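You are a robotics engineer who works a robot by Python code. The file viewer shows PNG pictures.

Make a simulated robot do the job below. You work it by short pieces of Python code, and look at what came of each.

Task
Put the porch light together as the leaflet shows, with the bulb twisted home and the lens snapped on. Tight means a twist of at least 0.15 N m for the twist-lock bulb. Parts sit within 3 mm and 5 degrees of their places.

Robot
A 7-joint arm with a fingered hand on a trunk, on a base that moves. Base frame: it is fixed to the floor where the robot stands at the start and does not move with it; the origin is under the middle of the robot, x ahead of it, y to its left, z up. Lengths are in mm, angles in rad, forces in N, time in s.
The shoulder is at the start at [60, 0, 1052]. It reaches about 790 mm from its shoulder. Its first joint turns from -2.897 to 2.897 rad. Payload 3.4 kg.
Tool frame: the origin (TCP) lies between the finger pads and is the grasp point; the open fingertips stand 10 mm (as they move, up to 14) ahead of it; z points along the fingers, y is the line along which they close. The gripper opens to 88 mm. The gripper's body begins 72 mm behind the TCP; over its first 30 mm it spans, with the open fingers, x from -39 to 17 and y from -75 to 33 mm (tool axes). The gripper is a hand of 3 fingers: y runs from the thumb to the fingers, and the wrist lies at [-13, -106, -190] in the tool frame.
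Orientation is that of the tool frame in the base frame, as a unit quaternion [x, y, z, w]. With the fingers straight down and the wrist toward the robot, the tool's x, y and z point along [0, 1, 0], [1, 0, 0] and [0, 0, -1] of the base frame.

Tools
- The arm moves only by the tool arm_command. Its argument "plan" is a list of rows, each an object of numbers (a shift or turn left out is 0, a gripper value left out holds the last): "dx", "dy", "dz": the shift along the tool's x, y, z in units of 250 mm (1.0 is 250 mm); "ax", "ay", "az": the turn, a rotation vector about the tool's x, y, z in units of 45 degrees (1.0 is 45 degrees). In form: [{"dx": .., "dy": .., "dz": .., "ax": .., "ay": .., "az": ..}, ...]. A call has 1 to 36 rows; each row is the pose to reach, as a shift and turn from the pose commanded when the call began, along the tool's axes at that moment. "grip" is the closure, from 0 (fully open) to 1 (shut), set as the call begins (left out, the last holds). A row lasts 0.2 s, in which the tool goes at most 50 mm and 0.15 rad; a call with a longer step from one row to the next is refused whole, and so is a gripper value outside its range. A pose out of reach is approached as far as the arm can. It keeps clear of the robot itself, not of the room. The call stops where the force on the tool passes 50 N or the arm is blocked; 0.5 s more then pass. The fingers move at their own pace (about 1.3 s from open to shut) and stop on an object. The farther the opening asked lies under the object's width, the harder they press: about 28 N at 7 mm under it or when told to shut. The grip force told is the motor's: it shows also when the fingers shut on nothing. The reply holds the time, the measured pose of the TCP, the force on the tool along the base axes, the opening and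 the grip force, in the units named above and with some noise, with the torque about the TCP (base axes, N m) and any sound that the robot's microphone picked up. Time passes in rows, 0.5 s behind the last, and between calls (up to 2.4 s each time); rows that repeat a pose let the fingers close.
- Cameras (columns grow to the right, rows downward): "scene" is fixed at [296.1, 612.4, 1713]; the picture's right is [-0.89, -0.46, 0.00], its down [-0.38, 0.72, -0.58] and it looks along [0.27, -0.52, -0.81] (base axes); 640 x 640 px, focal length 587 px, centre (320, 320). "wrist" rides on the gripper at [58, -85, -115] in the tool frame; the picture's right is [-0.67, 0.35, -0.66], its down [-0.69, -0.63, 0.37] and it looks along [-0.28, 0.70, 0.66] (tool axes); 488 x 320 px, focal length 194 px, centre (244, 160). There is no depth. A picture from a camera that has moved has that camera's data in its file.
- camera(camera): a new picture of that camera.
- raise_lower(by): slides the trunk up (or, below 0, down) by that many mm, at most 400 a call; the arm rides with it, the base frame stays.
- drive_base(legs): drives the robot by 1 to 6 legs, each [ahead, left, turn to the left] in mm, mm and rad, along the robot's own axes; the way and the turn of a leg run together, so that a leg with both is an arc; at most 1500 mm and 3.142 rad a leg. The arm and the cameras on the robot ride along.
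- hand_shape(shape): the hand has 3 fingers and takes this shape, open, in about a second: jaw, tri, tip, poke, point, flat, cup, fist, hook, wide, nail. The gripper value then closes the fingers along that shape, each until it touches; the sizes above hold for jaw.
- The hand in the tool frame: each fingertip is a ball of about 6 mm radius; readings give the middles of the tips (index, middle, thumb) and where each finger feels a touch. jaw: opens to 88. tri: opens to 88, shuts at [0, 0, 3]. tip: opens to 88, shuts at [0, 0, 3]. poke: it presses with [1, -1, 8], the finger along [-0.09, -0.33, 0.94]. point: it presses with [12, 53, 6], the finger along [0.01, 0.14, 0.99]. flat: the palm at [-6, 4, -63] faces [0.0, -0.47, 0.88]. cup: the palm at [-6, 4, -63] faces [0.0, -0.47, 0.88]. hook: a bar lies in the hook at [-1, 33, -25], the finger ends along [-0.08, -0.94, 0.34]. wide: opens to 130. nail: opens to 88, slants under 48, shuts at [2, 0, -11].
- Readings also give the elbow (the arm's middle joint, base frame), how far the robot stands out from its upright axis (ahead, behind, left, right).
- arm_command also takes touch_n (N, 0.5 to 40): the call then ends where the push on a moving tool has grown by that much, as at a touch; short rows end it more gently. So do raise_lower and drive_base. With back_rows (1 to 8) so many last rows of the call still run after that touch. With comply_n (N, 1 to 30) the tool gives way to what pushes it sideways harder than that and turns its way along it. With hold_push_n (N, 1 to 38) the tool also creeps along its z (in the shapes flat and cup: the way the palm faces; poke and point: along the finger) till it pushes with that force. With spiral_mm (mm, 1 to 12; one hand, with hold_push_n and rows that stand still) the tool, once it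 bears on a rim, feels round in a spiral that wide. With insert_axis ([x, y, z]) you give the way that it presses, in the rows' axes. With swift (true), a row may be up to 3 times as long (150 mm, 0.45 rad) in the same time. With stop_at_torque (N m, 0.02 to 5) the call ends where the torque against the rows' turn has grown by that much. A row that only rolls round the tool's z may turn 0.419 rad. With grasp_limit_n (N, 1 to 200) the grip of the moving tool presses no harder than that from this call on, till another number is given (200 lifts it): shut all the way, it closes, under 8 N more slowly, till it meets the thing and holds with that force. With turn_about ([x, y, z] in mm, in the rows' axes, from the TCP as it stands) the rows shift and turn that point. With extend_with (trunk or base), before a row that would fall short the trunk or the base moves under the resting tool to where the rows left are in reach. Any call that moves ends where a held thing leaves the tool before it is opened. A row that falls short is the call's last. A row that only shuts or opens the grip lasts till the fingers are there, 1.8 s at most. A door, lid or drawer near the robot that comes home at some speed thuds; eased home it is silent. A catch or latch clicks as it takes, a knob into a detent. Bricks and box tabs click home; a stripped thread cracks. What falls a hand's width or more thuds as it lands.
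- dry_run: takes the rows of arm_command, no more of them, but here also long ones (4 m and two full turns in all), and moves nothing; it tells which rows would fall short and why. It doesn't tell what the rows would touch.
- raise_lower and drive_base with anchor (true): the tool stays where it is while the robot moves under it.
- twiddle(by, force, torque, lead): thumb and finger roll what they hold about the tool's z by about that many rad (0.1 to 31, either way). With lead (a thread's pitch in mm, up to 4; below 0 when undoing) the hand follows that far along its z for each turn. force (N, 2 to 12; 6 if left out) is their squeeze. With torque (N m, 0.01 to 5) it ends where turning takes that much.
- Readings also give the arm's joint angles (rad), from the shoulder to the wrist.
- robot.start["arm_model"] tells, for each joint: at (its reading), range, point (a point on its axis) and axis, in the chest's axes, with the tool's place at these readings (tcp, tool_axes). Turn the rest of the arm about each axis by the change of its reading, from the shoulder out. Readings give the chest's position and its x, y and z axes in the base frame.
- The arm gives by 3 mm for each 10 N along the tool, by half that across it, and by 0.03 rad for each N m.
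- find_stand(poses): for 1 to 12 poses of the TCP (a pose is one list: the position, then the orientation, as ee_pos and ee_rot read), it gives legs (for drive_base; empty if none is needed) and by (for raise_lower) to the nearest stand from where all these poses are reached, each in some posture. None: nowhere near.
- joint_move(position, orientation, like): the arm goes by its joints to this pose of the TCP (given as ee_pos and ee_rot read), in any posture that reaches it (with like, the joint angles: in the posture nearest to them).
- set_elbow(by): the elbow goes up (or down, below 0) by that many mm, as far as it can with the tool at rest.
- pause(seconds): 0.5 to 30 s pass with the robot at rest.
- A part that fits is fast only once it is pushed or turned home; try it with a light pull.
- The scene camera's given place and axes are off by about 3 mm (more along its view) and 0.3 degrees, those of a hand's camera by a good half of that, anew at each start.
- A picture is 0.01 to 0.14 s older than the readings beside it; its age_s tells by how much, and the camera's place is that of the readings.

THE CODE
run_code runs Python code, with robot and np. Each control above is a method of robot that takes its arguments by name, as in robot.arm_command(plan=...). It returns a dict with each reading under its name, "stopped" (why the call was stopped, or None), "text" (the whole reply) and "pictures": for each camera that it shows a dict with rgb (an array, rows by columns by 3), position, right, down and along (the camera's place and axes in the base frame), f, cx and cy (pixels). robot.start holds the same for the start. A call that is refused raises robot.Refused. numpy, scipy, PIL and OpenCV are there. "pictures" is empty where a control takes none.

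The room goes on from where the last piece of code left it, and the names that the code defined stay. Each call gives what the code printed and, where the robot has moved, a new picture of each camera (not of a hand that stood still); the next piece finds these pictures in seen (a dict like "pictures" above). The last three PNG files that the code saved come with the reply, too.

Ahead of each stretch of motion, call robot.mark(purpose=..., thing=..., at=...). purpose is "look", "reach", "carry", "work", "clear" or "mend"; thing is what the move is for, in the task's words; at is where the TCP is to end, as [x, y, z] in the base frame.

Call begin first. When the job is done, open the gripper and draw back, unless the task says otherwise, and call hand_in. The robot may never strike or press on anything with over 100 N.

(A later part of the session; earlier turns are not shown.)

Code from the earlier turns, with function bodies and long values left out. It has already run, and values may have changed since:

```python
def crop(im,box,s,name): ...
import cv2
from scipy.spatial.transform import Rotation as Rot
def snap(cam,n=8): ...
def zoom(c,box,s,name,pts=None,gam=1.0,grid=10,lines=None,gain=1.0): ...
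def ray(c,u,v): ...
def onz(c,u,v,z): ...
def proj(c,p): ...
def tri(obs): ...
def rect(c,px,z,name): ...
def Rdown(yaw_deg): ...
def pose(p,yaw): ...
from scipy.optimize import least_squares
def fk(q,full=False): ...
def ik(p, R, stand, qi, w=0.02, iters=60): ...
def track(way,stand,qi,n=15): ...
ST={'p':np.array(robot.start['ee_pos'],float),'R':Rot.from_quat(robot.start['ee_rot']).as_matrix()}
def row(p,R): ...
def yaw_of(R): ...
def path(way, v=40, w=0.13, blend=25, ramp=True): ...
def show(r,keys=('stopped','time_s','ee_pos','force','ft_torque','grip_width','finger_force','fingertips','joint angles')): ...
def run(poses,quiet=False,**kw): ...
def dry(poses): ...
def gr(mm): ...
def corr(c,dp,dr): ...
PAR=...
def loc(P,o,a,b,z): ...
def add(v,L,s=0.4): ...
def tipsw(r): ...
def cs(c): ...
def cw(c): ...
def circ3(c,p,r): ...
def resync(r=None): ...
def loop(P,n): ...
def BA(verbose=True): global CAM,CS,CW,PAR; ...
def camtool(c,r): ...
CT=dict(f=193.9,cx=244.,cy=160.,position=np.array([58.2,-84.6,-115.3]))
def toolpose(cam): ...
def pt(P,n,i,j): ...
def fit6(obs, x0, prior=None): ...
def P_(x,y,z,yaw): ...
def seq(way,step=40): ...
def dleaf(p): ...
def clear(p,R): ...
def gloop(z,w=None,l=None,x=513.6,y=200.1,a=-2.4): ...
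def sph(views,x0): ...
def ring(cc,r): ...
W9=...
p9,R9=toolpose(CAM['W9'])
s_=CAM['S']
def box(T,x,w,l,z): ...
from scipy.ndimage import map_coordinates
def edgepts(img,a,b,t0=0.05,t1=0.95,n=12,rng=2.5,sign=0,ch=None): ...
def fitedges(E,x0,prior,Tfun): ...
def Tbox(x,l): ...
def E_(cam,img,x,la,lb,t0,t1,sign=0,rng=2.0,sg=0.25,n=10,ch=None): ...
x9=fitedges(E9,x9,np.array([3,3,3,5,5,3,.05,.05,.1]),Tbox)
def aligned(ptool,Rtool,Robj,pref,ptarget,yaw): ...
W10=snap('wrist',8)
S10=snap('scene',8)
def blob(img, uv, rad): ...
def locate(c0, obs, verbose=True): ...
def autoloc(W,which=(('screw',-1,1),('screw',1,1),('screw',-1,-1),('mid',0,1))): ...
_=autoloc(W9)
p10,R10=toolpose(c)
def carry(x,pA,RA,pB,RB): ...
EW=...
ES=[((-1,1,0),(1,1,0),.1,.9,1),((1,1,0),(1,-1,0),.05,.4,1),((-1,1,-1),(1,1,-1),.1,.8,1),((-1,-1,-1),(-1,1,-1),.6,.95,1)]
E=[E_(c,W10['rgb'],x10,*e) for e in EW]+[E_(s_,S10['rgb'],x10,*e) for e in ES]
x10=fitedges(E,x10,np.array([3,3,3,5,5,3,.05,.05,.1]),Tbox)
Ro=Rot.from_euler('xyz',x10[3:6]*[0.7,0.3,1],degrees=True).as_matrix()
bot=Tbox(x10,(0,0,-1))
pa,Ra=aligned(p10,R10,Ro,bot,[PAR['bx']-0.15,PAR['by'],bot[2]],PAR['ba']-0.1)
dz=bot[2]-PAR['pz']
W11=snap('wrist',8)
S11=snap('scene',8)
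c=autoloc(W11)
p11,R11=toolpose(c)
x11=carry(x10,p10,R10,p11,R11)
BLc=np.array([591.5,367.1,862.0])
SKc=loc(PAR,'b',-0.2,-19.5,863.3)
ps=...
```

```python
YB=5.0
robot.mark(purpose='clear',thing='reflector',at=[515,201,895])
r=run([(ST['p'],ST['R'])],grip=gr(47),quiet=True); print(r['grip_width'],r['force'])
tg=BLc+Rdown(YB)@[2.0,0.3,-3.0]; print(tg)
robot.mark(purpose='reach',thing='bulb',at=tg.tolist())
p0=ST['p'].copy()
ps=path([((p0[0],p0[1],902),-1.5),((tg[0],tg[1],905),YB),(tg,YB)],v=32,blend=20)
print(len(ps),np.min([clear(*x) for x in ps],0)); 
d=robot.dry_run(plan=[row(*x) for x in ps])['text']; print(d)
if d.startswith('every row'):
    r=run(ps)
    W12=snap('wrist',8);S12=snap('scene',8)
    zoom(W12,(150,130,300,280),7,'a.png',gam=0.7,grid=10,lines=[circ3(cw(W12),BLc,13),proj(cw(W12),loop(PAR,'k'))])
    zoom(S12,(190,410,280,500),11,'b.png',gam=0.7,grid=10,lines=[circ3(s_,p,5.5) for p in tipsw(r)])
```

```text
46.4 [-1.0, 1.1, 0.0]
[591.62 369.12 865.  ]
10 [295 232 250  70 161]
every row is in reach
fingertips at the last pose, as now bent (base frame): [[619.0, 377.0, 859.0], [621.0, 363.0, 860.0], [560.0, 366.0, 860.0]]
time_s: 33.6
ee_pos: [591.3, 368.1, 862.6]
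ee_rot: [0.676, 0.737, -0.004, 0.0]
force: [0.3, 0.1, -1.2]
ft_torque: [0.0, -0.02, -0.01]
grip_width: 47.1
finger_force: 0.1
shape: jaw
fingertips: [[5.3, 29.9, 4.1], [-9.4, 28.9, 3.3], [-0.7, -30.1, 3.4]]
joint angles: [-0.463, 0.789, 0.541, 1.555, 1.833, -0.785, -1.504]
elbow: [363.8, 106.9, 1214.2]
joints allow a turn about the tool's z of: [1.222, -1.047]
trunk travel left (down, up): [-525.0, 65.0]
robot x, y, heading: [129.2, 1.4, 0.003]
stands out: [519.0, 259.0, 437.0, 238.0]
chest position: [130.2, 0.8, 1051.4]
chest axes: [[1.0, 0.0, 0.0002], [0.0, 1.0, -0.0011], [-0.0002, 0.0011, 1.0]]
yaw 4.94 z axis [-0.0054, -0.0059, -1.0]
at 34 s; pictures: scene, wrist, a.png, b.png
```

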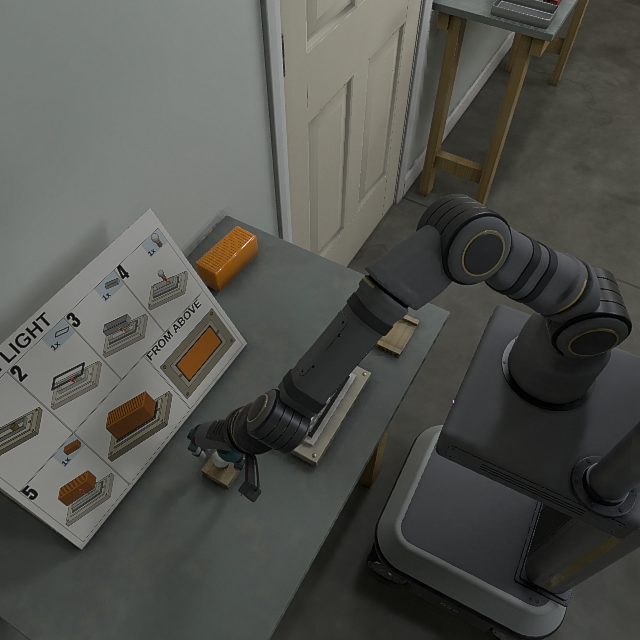

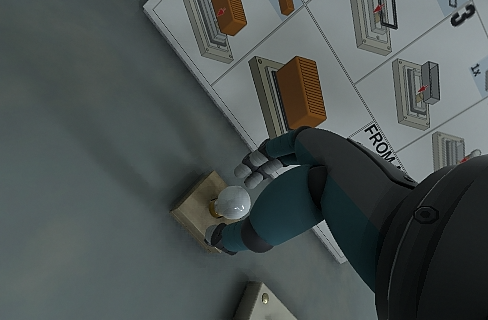

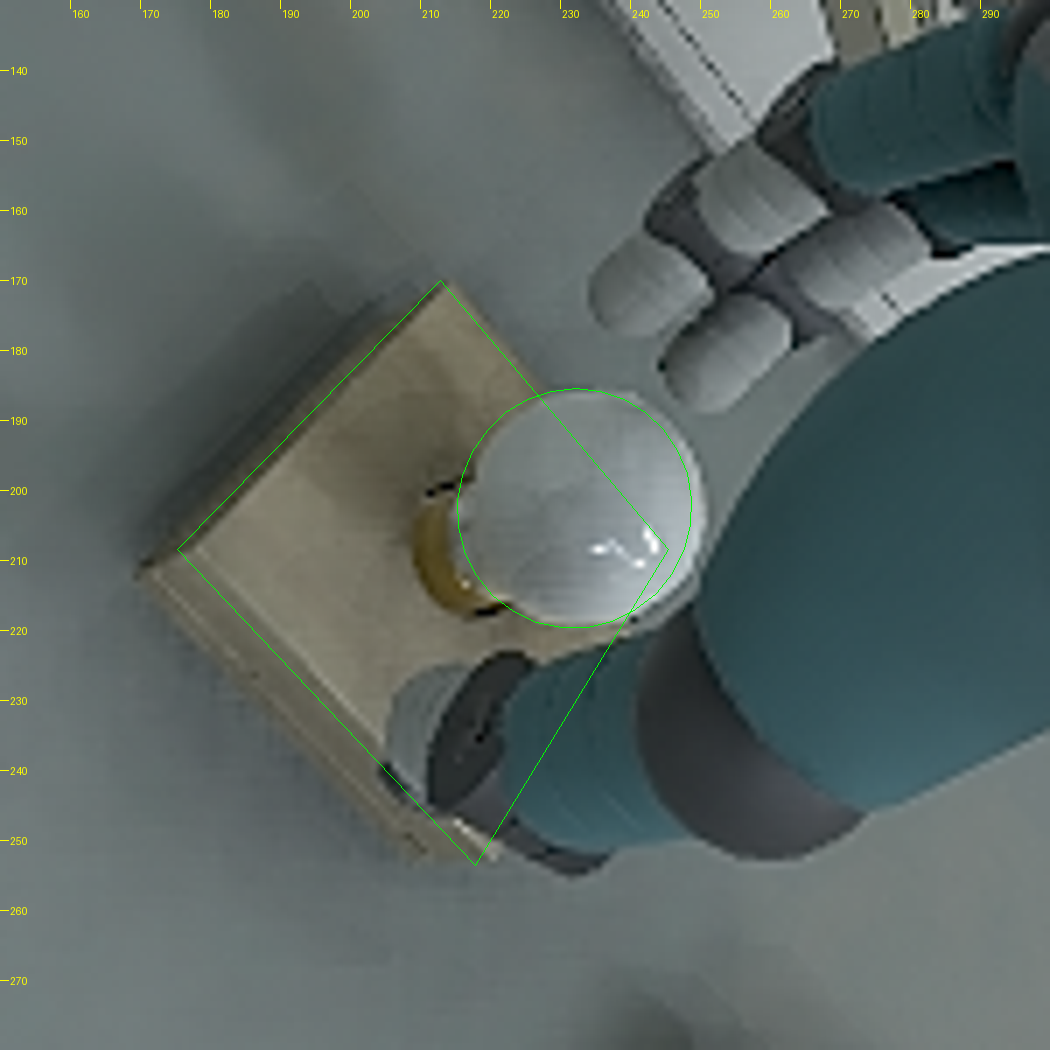

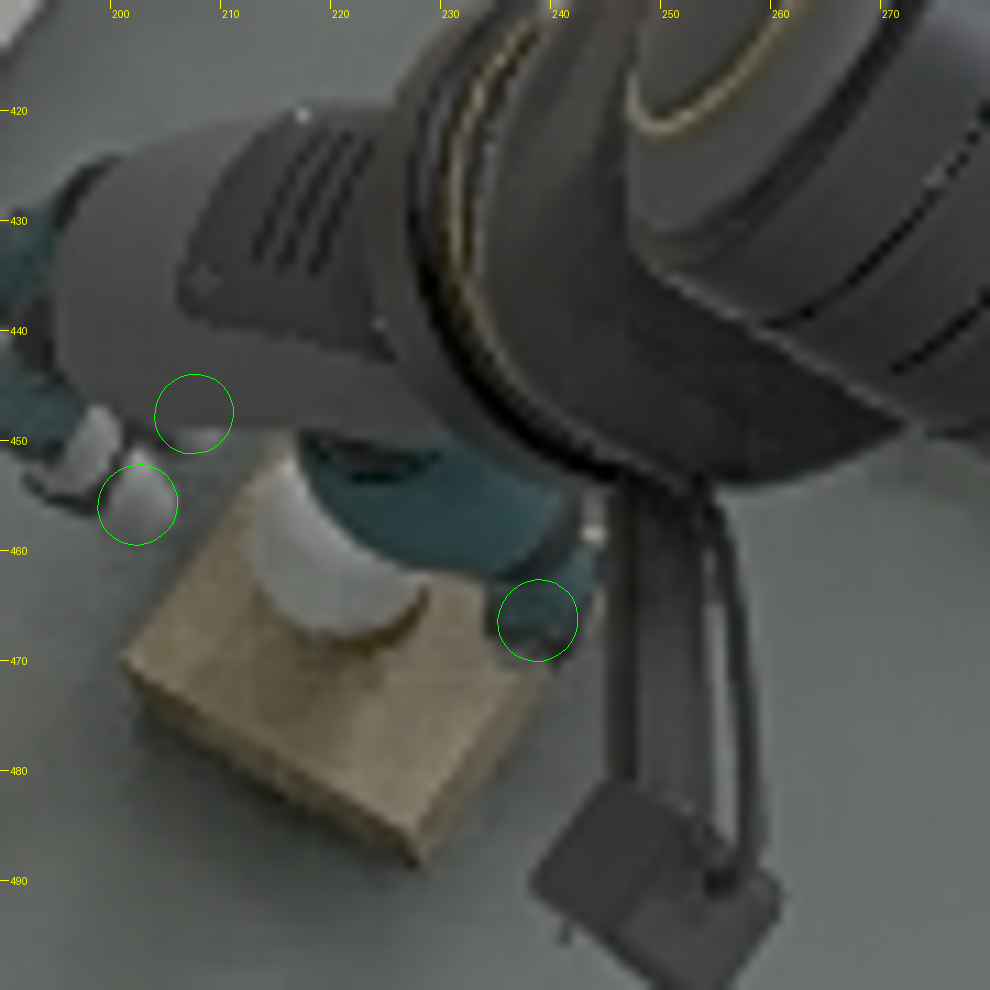

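```python
ct=cw(CT)
def sph_tool(pts,r=13.0,x0=(0,0,2)):
    def f(x):
        o=[]
        for u,v in pts:
            d=ray(ct,u,v); q=x-ct['position']; o.append((np.linalg.norm(np.cross(d,q))-r)/np.linalg.norm(q)*ct['f'])
        return o
    s=least_squares(f,np.array(x0,float)); print('sphere in tool',s.x,np.round(s.fun,1)); return s.x
sph_tool([(233.5,185.4),(250.9,202.5),(246,190.6),(221.7,190.3),(218,196.5),(232,219.9),(239,219),(245.5,215)])
c12=locate(cw(W12),[('k',1,1,213.7,170),('k',-1,1,176.5,208.3),('k',-1,-1,221,253.4),('kb',-1,1,169.5,211.8)][:0]+[('k',1,1,213.7,170,.5),('k',-1,1,176.6,208.3,.6),('kb',-1,1,169.5,211.8,.5),('screw',1,1,265.3,298.3,.6)])
p12,R12=toolpose(c12); print(p12,yaw_of(R12),R12[:,2],'bulb in tool',R12.T@(BLc-p12))
d=ray(ct,233.6,202.8); q=R12.T@(BLc-p12); print('on ray',ct['position']+d*((q-ct['position'])@d))
zoom(W10,(315,0,445,80),9,'a.png',gam=0.8,grid=0)
zoom(W12,(170,0,488,200),3.6,'b.png',gam=0.8,grid=0)
```

```text
sphere in tool [-0.53 -1.83 -0.87] [-0.1  0.2 -0.1  0.2 -0.1 -0.  -0.1 -0. ]
cam fix [-1.02  0.12 -0.95] [-0.02 -0.06  0.05] res [ 1.4 -0.3  1.4 -0.6 -2.6  0.8 -0.4  0. ]
[591.63 368.39 862.96] 4.987614851691298 [-0.01 -0.   -1.  ] bulb in tool [-1.27 -0.24  0.97]
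on ray [-1.61 -0.86  1.22]
at 34 s; pictures: a.png, b.png
```

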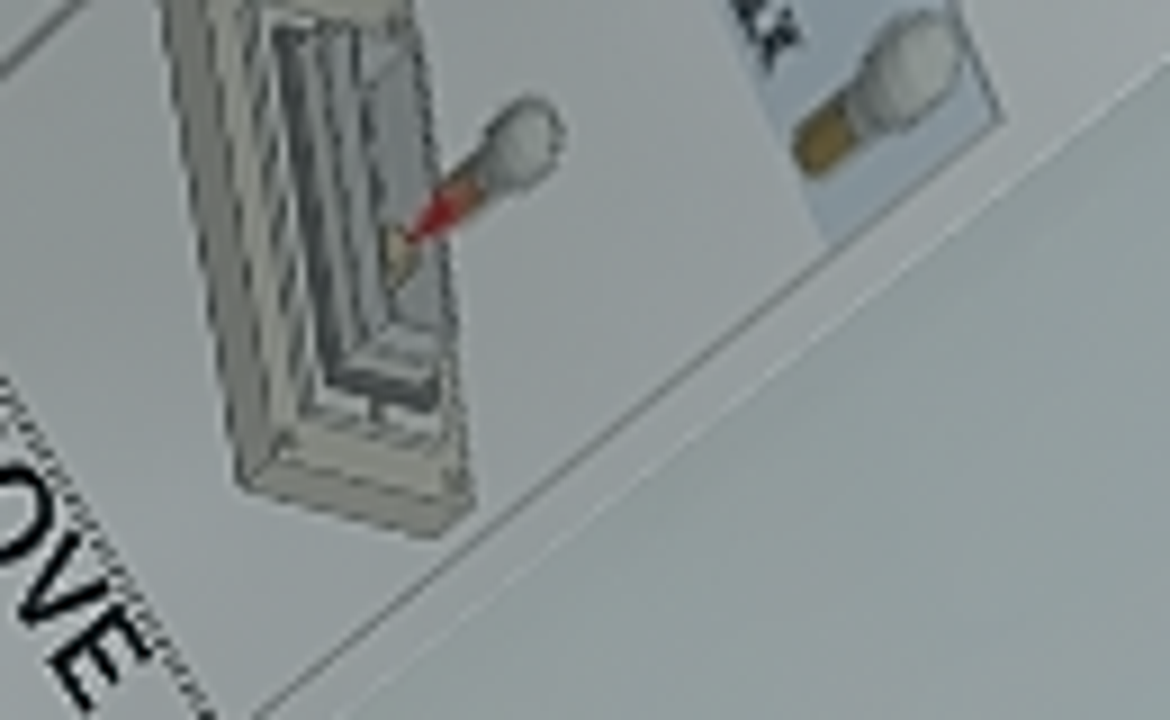

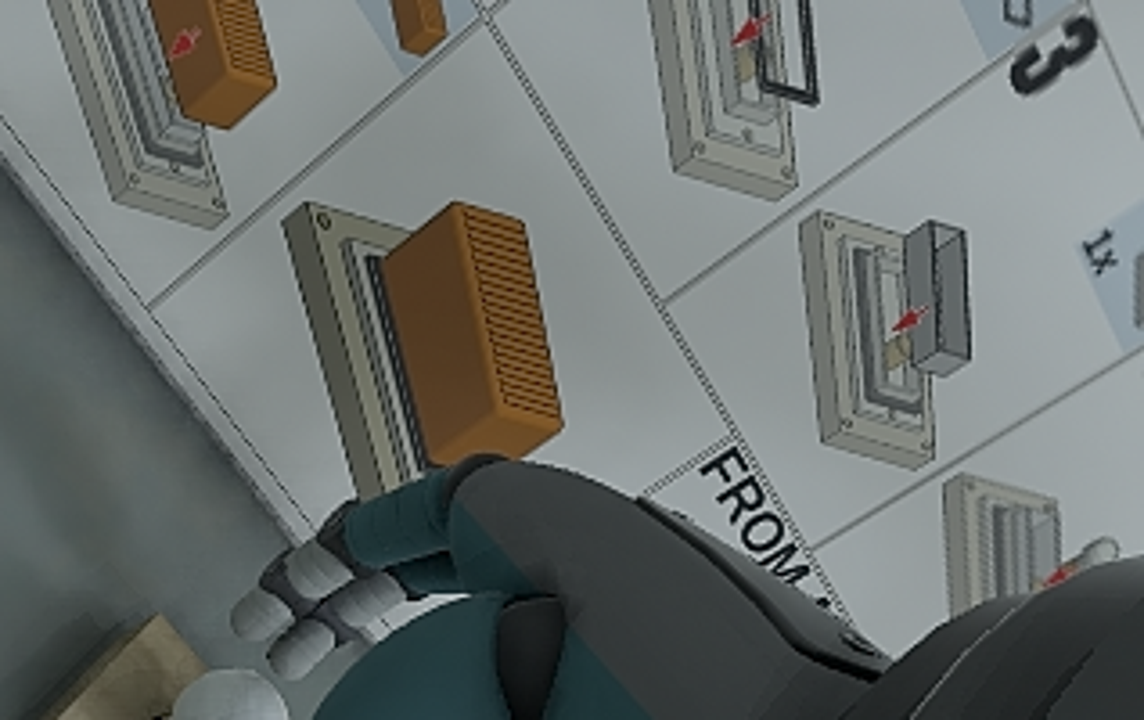

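```python
ST['p']=p12.copy();ST['R']=R12.copy()
tg=p12+R12@[0.7,-0.3,-2.0]
robot.mark(purpose='reach',thing='bulb',at=tg.tolist())
r=run([(tg,Rdown(YB))]*4,grip=1.0,grasp_limit_n=14)
W13=snap('wrist',8);S13=snap('scene',8)
zoom(W13,(170,140,290,260),9,'a.png',gam=0.7,grid=10)
```

```text
time_s: 35.0
ee_pos: [591.7, 370.9, 864.6]
ee_rot: [0.676, 0.737, 0.001, 0.002]
force: [1.0, 0.5, 0.2]
mean force: [0.13, 0.35, 0.15]
ft_torque: [0.0, -0.01, -0.05]
grip_width: 13.8
finger_force: 12.4
shape: jaw
fingertips: [[5.7, 12.3, 3.5], [-9.4, 14.6, 3.8], [-0.6, -19.2, 5.0]]
touch: [[1.6, 10.4, 4.0], [-8.4, 9.8, 3.7], [-2.8, -13.7, 3.9]]
joint angles: [-0.468, 0.785, 0.538, 1.557, 1.824, -0.785, -1.492]
elbow: [362.2, 109.1, 1215.6]
joints allow a turn about the tool's z of: [1.222, -1.047]
trunk travel left (down, up): [-525.0, 65.0]
robot x, y, heading: [129.2, 1.4, 0.003]
stands out: [508.0, 259.0, 438.0, 238.0]
chest position: [130.1, 0.8, 1051.5]
chest axes: [[1.0, 0.0, 0.0002], [0.0, 1.0, -0.0011], [-0.0002, 0.0011, 1.0]]
yaw 4.94 z axis [0.0043, -0.0012, -1.0]
at 35 s; pictures: scene, wrist, a.png
```

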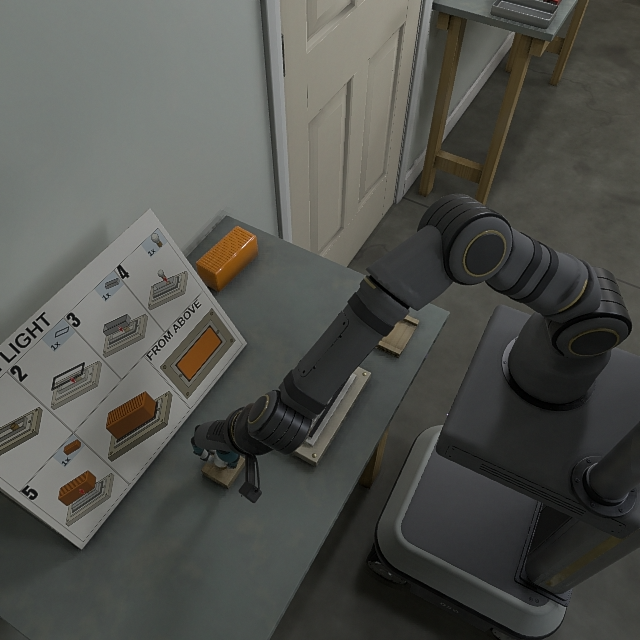

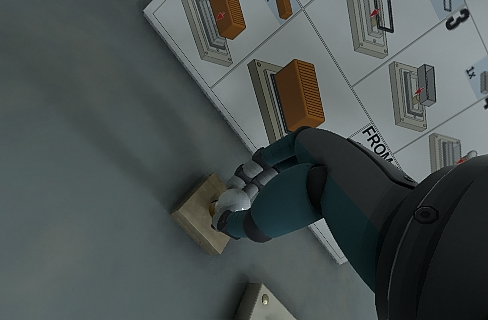

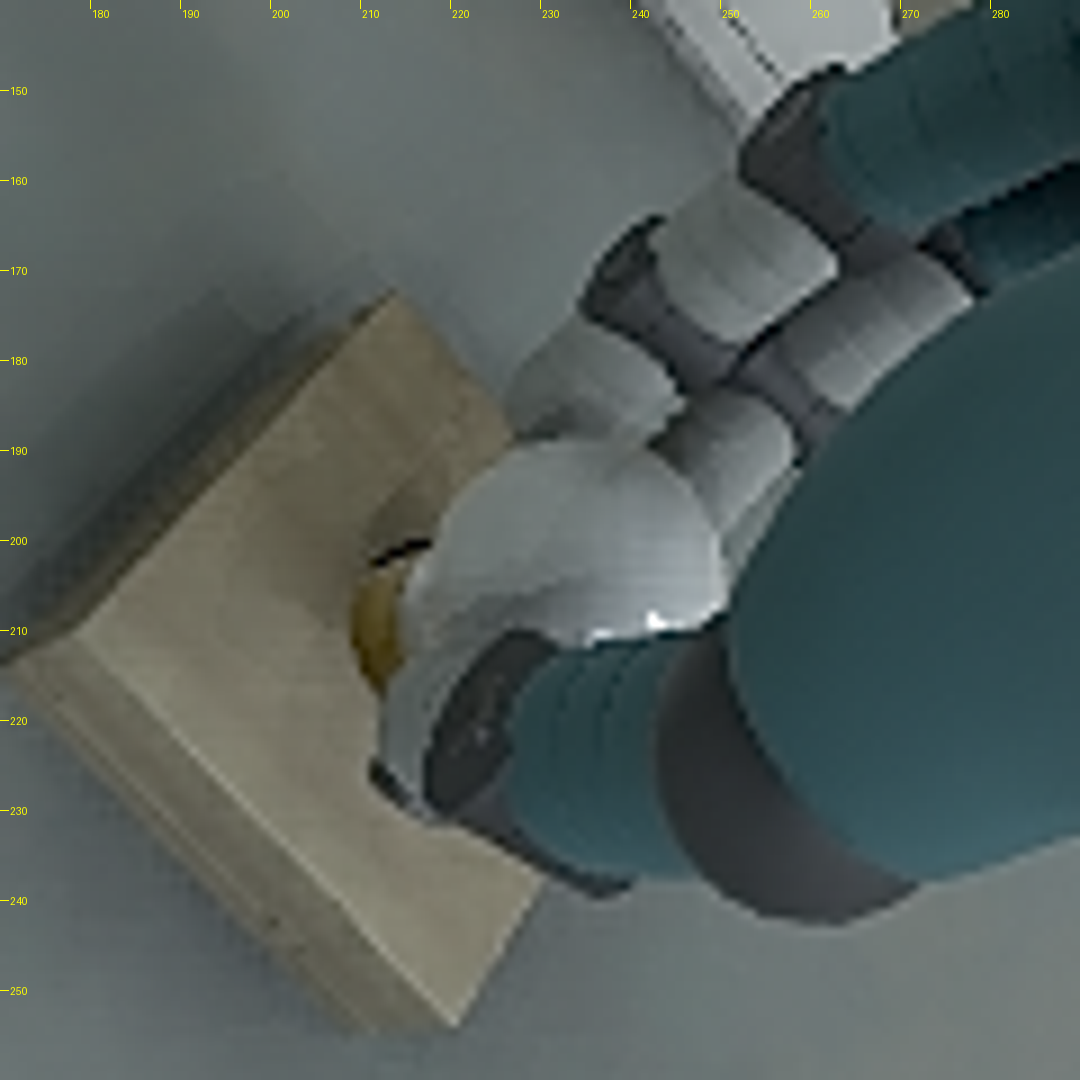

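```python
bt=np.array([-2.8,-1.2,3.0])
resync(); ST['p']=np.array([591.7,370.3,864.8])
tg=np.array([SKc[0],SKc[1],0])-Rdown(YB)@[bt[0],bt[1],0]+[0,0,912]; print(tg)
robot.mark(purpose='carry',thing='bulb',at=tg.tolist())
p0=ST['p'].copy()
ps=[(p0+[0,0,d],Rdown(YB)) for d in (4,11,21)]
keep=dict(ST); ST['p']=ps[-1][0]
ps+=path([((p0[0],p0[1],932),YB),((tg[0],tg[1],932),YB),(tg,YB)],v=30,blend=18); ST.update(keep)
d=robot.dry_run(plan=[row(*x) for x in ps])['text']; print(len(ps),d)
if d.startswith('every row'):
    r=run(ps)
    W14=snap('wrist',8);S14=snap('scene',8)
    c=autoloc(W14); p14,R14=toolpose(c); print('tool',p14,yaw_of(R14),R14[:,2])
    zoom(W14,(170,160,270,260),11,'a.png',gam=0.7,grid=10,lines=[proj(c,ring(SKc,7.5))])
    zoom(S14,(290,345,355,410),16,'b.png',gam=0.7,grid=10,lines=[proj(s_,ring(SKc,7.5))])
```

```text
[513.56 183.73 912.  ]
14 every row is in reach
fingertips at the last pose, as now bent (base frame): [[525.0, 189.0, 908.0], [528.0, 176.0, 908.0], [493.0, 182.0, 908.0]]
time_s: 38.5
ee_pos: [512.7, 183.6, 914.6]
ee_rot: [0.676, 0.737, 0.001, 0.002]
force: [0.6, -0.9, -0.1]
ft_torque: [-0.03, 0.03, -0.01]
grip_width: 16.3
finger_force: 13.8
shape: jaw
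fingertips: [[4.8, 11.4, 3.1], [-9.3, 14.8, 3.4], [0.4, -14.6, 2.2]]
touch: [[3.1, 9.2, 3.5], [-7.8, 12.1, 3.0], [0.0, -11.6, 1.9]]
joint angles: [-0.009, 0.017, 0.632, 2.395, 2.002, -0.367, -1.578]
elbow: [220.9, 20.0, 1311.4]
joints allow a turn about the tool's z of: [5.585, -0.175]
trunk travel left (down, up): [-525.0, 65.0]
robot x, y, heading: [129.2, 1.4, 0.003]
stands out: [430.0, 259.0, 252.0, 238.0]
chest position: [129.8, 0.4, 1051.4]
chest axes: [[1.0, 0.0, 0.0006], [0.0, 1.0, -0.0008], [-0.0006, 0.0008, 1.0]]
yaw 4.94 z axis [0.0043, -0.0012, -1.0]
screw -1 1 [ 59.75 168.01] [ 59.36 167.29]
screw 1 1 [153.01 121.57] [152.88 121.57]
screw -1 -1 [206.85 307.46] [206.85 307.42]
mid 0 1 [129.18 151.1 ] [129.04 151.18]
cam fix [0.01 0.32 0.15] [ 0.04  0.01 -0.01] res [ 0.4  1.4  0.1 -0.7 -0.4  0.  -0.1 -1.1]
tool [512.9  184.34 915.01] 5.027818595869272 [ 0.  0. -1.]
at 38 s; pictures: scene, wrist, a.png, b.png
```

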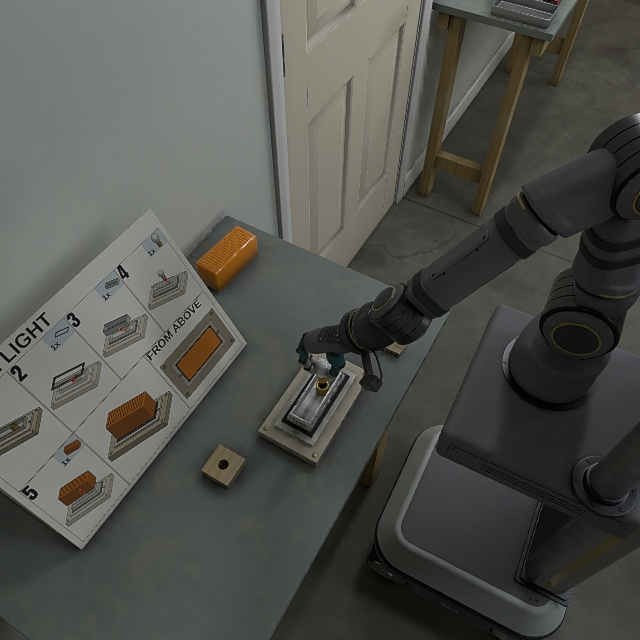

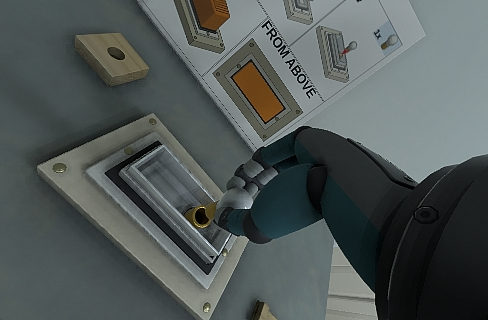

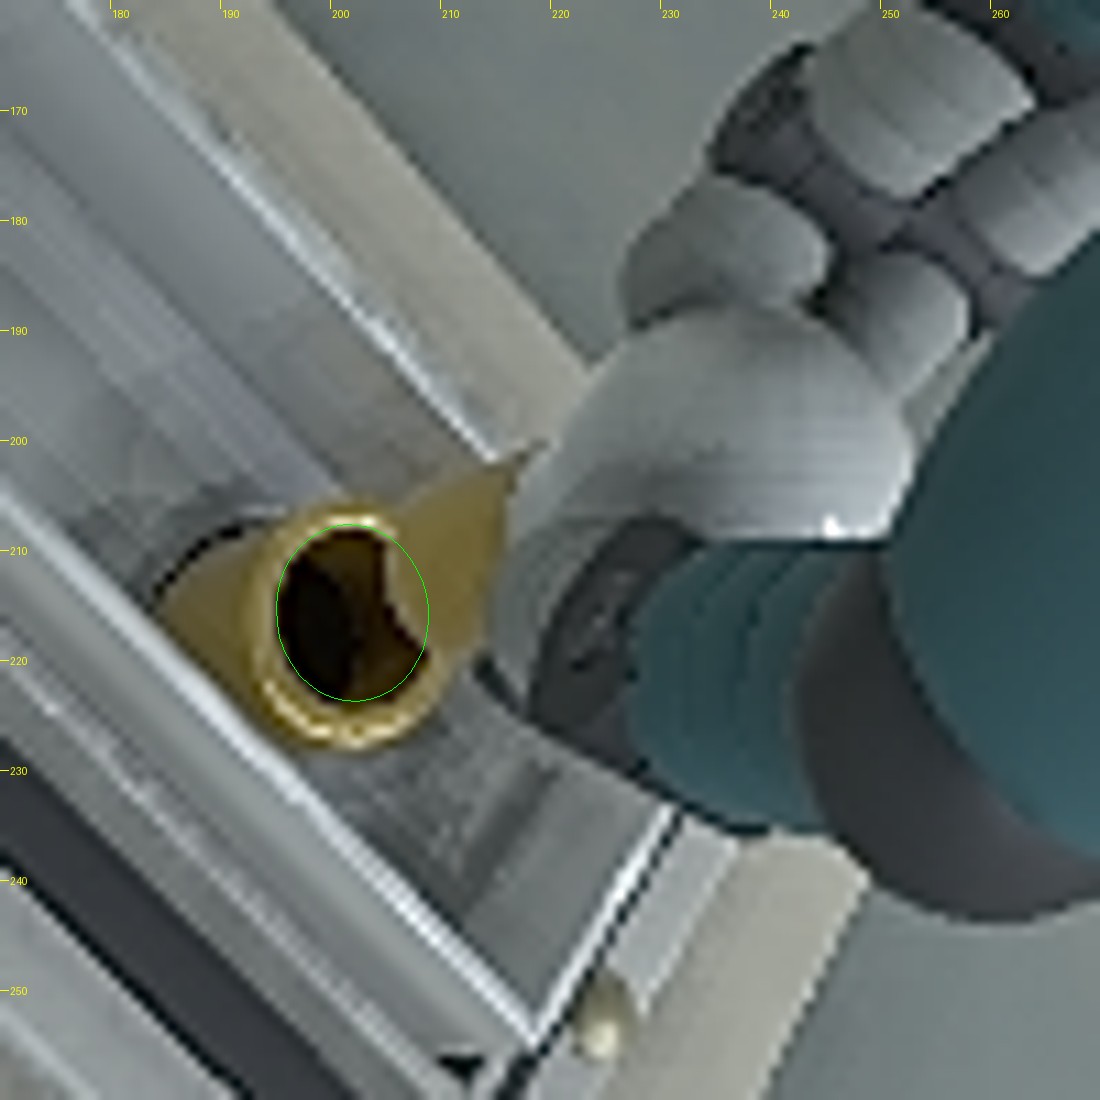

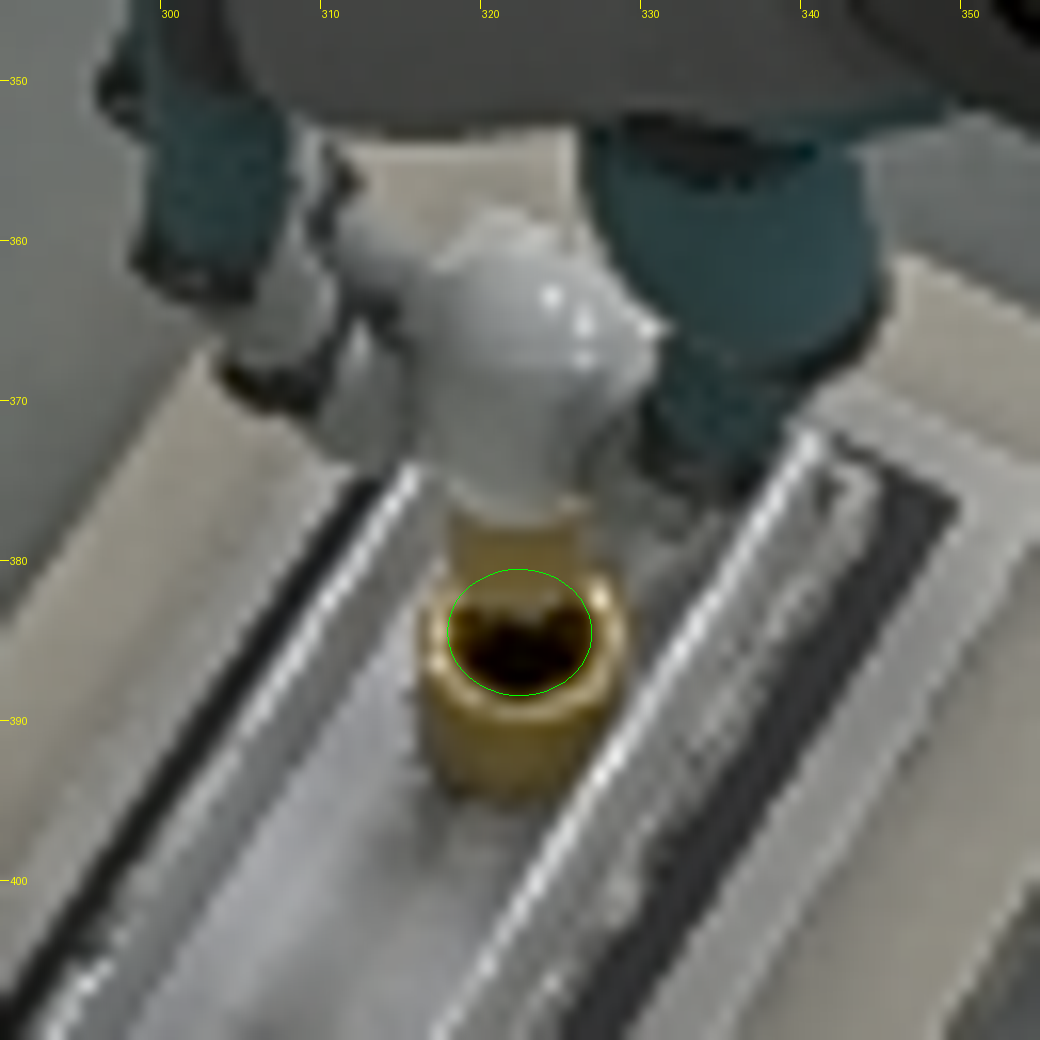

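```python
def bulbfit(data,x0,prior):
    def axis(x): a=np.array([x[3],x[4],-1.]); return a/np.linalg.norm(a)
    def ringpts(x,L,rad):
        a=axis(x);u=np.cross(a,[0,1,0]);u/=np.linalg.norm(u);v=np.cross(a,u);t=np.linspace(0,2*np.pi,720)
        return x[:3]+L*a+rad*(np.cos(t)[:,None]*u+np.sin(t)[:,None]*v)
    def f(x):
        o=[];a=axis(x)
        for kind,cam,pts,sg in data:
            for uv in pts:
                d=ray(cam,*uv);q=x[:3]-cam['position']
                if kind=='sph': e=(np.linalg.norm(np.cross(d,q))-13.05)/np.linalg.norm(q)*cam['f']
                elif kind=='cyl': n=np.cross(d,a);n/=np.linalg.norm(n); e=(abs(n@q)-x[6])/np.linalg.norm(q+30*a)*cam['f']
                else:
                    P=proj(cam,ringpts(x,x[5] if kind=='bot' else x[7],x[6])); dd=np.linalg.norm(P-uv,axis=1); i=np.argmin(dd); tt=P[(i+1)%719]-P[i-1];tt/=np.linalg.norm(tt); e=np.array([-tt[1],tt[0]])@(uv-P[i])
                o.append(e/sg)
        return np.r_[o,(x-x0)/prior]
    s=least_squares(f,x0,x_scale=prior); sd=np.sqrt(np.diag(np.linalg.pinv(s.jac.T@s.jac))); print('x',s.x,'\nsd',sd,'\nres',np.round(s.fun,1)); x=s.x
    print('tilt deg',np.degrees(x[3:5]),'bottom',x[:3]+x[5]*axis(x))
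    return x,axis(x),ringpts
data=[('sph',c,[(223.7,193.8),(228,189.9),(237,187.5),(245,189.3),(251,196),(252.9,202),(251.7,207.3)],.4),
('cyl',c,[(207,205.6),(211,203.5),(215,201.8),(219,200.2),(212.5,219.5)],.4),
('bot',c,[(205.2,209.5),(205,213),(206.2,216.5),(208.7,219.3)],.4),
('top',c,[(216,207),(216.6,204.5),(218.5,201.3)],.5),
('cyl',s_,[(318,378),(318.1,380.5),(326.7,378),(326.5,380.5)],.3),('bot',s_,[(322.3,383.7),(320,382.9),(324.7,382.9)],.4),('top',s_,[(322.3,377.9),(319.5,377)],.4),
('sph',s_,[(331.3,367),(316,362.3)],.7)]
xb,ab,rp=bulbfit(data,np.array([512.5,181.5,912,0,0,38,7,20]),np.array([1.5,1.5,1.5,.1,.1,3,.5,3]))
print('socket',SKc,'centre in tool',R14.T@(xb[:3]-p14))
SK2,e=tri([(s_,322.6,384.6),(c,201.8,216),(CAM['W6'],233.2,221.3)]); print(SK2,e)
zoom(W14,(170,160,270,260),11,'a.png',gam=0.7,grid=10,lines=[proj(c,ring(SKc,7.5)),proj(c,rp(xb,xb[5],xb[6])),proj(c,rp(xb,xb[7],xb[6])),circ3(c,xb[:3],13)])
zoom(S14,(290,345,355,410),16,'b.png',gam=0.7,grid=10,lines=[proj(s_,rp(xb,xb[5],xb[6])),proj(s_,rp(xb,xb[7],xb[6])),circ3(s_,xb[:3],13)])
```

```text
x [513.6  180.02 913.51  -0.02   0.03  34.25   7.01  17.46] 
sd [0.66 0.37 0.72 0.02 0.02 0.92 0.15 0.6 ] 
res [-0.8 -0.7 -0.6  0.8  0.3  0.4 -2.  -1.1  0.3  0.8  1.1 -0.8  0.7  0.4  0.2 -0.5 -0.   0.3  0.1 -0.1 -0.4  0.5 -0.  -0.8 -0.2 -0.4 -0.1 -0.   1.2
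  0.7  0.7 -1.   1.  -0.2  0.3 -1.2  0.  -0.8]
tilt deg [-1.05  1.88] bottom [512.98 181.15 879.28]
socket [512.61 180.84 863.3 ] centre in tool [-4.36  0.32  1.5 ]
[512.32 180.73 863.  ] [array([0.1, 0. ]), array([ 0.2, -0. ]), array([-0.1, -0.1])]
at 38 s; pictures: a.png, b.png
```

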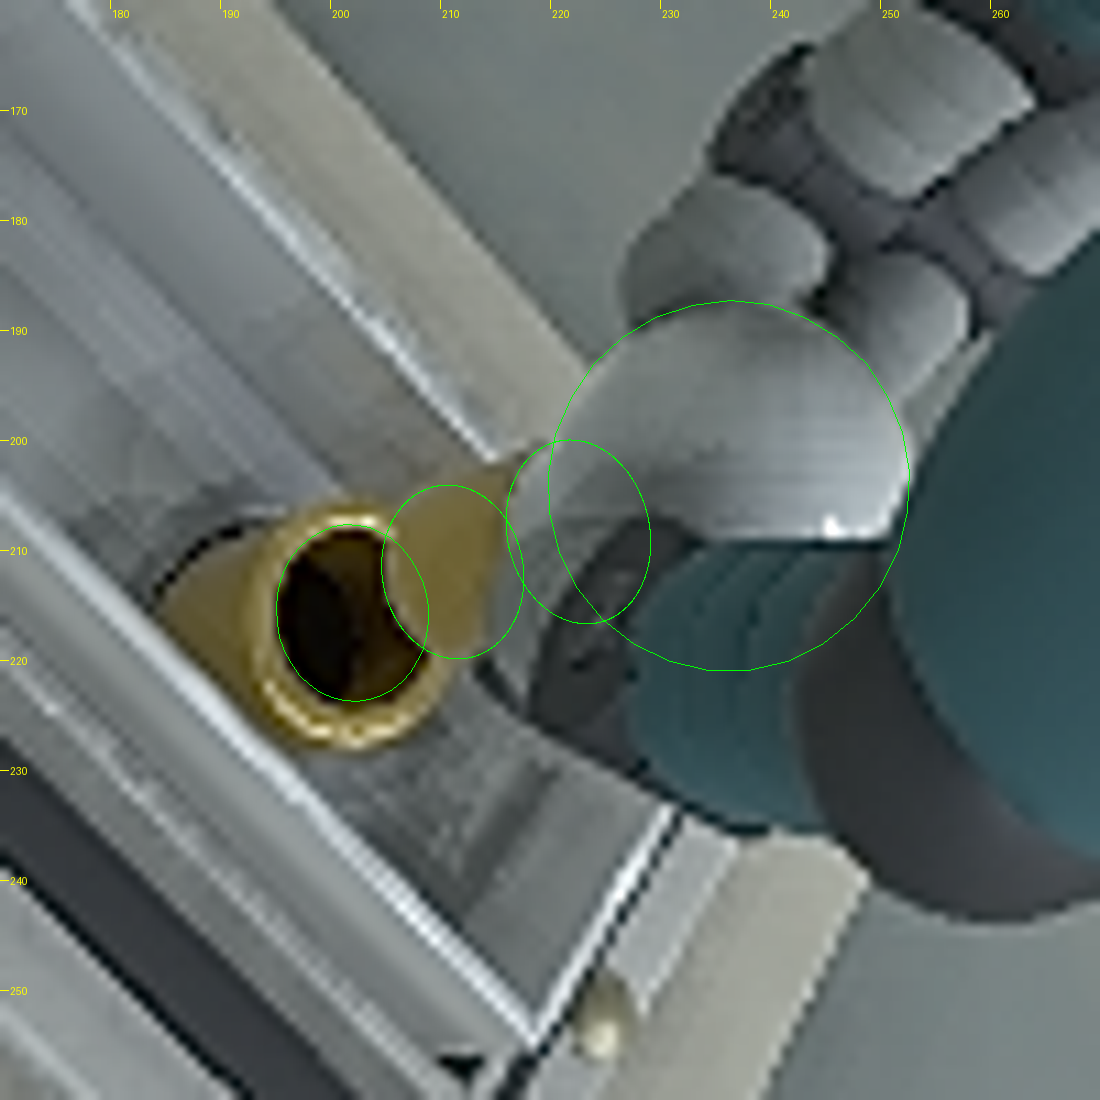

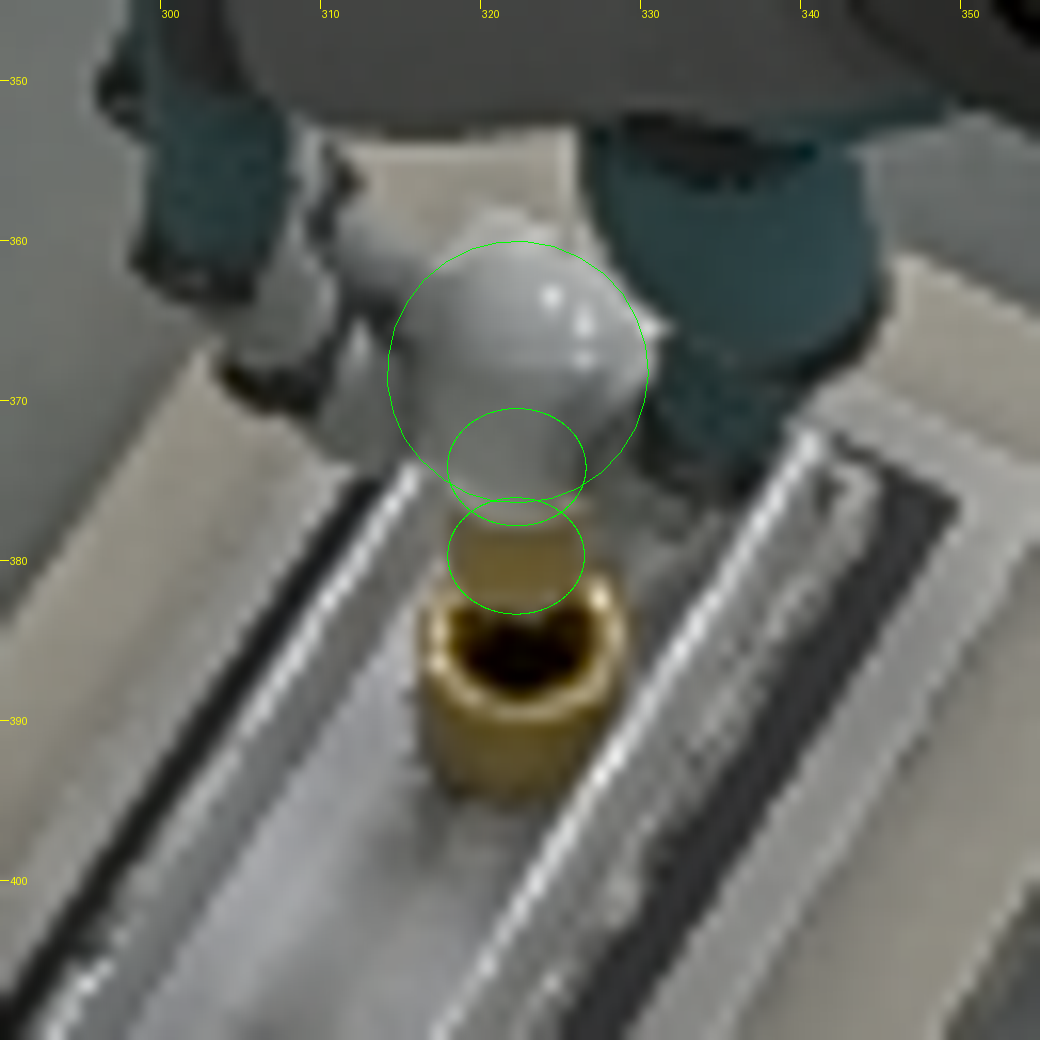

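```python
SKc=np.array([512.45,180.75,863.1])
ST['p']=p14.copy();ST['R']=R14.copy()
def upright(ptool,Rtool,a,pref,ptarget,gain=0.6):
    dR=Rot.from_rotvec(gain*np.cross(a,[0,0,-1.])).as_matrix()
    return np.array(ptarget)+dR@(ptool-pref),dR@Rtool
bb=xb[:3]+xb[5]*ab
pa,Ra=upright(p14,R14,ab,bb,[SKc[0],SKc[1],bb[2]],0.55); print(pa,Ra[:,2])
robot.mark(purpose='carry',thing='bulb',at=(pa-[0,0,13.5]).tolist())
r=run([(pa-[0,0,d],Ra) for d in (4,9,12,13.5)])
W15=snap('wrist',8);S15=snap('scene',8)
c=autoloc(W15); p15,R15=toolpose(c); print('tool',p15,yaw_of(R15),R15[:,2])
b15=p15+R15@R14.T@(bb-p14); print('cap bottom',b15,'axis',R15@R14.T@ab)
zoom(W15,(180,170,260,250),13,'a.png',gam=0.7,grid=10,lines=[proj(c,ring(SKc,7.5)),proj(c,ring(b15,7))])
zoom(S15,(300,355,345,400),22,'b.png',gam=0.7,grid=10,lines=[proj(s_,ring(SKc,7.5)),proj(s_,ring(b15,7))])
```

```text
[512.01 184.59 914.95] [ 0.01 -0.02 -1.  ]
time_s: 39.6
ee_pos: [511.3, 184.4, 898.6]
ee_rot: [0.675, 0.737, -0.002, 0.01]
force: [-0.6, -0.1, -0.5]
ft_torque: [0.01, -0.03, 0.06]
grip_width: 16.7
finger_force: 14.5
shape: jaw
fingertips: [[4.8, 11.4, 3.1], [-9.3, 14.8, 3.4], [0.4, -14.6, 2.2]]
touch: [[2.7, 8.5, 3.4], [-8.4, 12.1, 2.8], [-0.4, -12.2, 1.7]]
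joint angles: [-0.03, 0.073, 0.632, 2.409, 1.806, -0.396, -1.388]
elbow: [237.6, 21.9, 1309.8]
joints allow a turn about the tool's z of: [5.585, -0.349]
trunk travel left (down, up): [-525.0, 65.0]
robot x, y, heading: [129.2, 1.4, 0.003]
stands out: [428.0, 259.0, 254.0, 238.0]
chest position: [129.8, 0.4, 1051.4]
chest axes: [[1.0, 0.0, 0.0005], [0.0, 1.0, -0.0008], [-0.0005, 0.0008, 1.0]]
yaw 5.03 z axis [0.0121, -0.0165, -0.9998]
screw -1 1 [ 61.16 157.91] [ 60.32 157.  ]
screw 1 1 [158.46 112.66] [158.08 112.55]
screw -1 -1 [215.39 307.31] [215.17 307.67]
mid 0 1 [134.51 142.19] [134.12 142.03]
cam fix [0.06 0.43 0.48] [ 0.07  0.02 -0.03] res [ 0.1  1.4  0.4 -0.7 -0.3 -0.3 -0.1 -0.7]
tool [511.53 184.17 899.82] 5.024124789180631 [ 0.01 -0.01 -1.  ]
cap bottom [511.84 180.39 864.15] axis [-0.01  0.02 -1.  ]
at 40 s; pictures: scene, wrist, a.png, b.png
```

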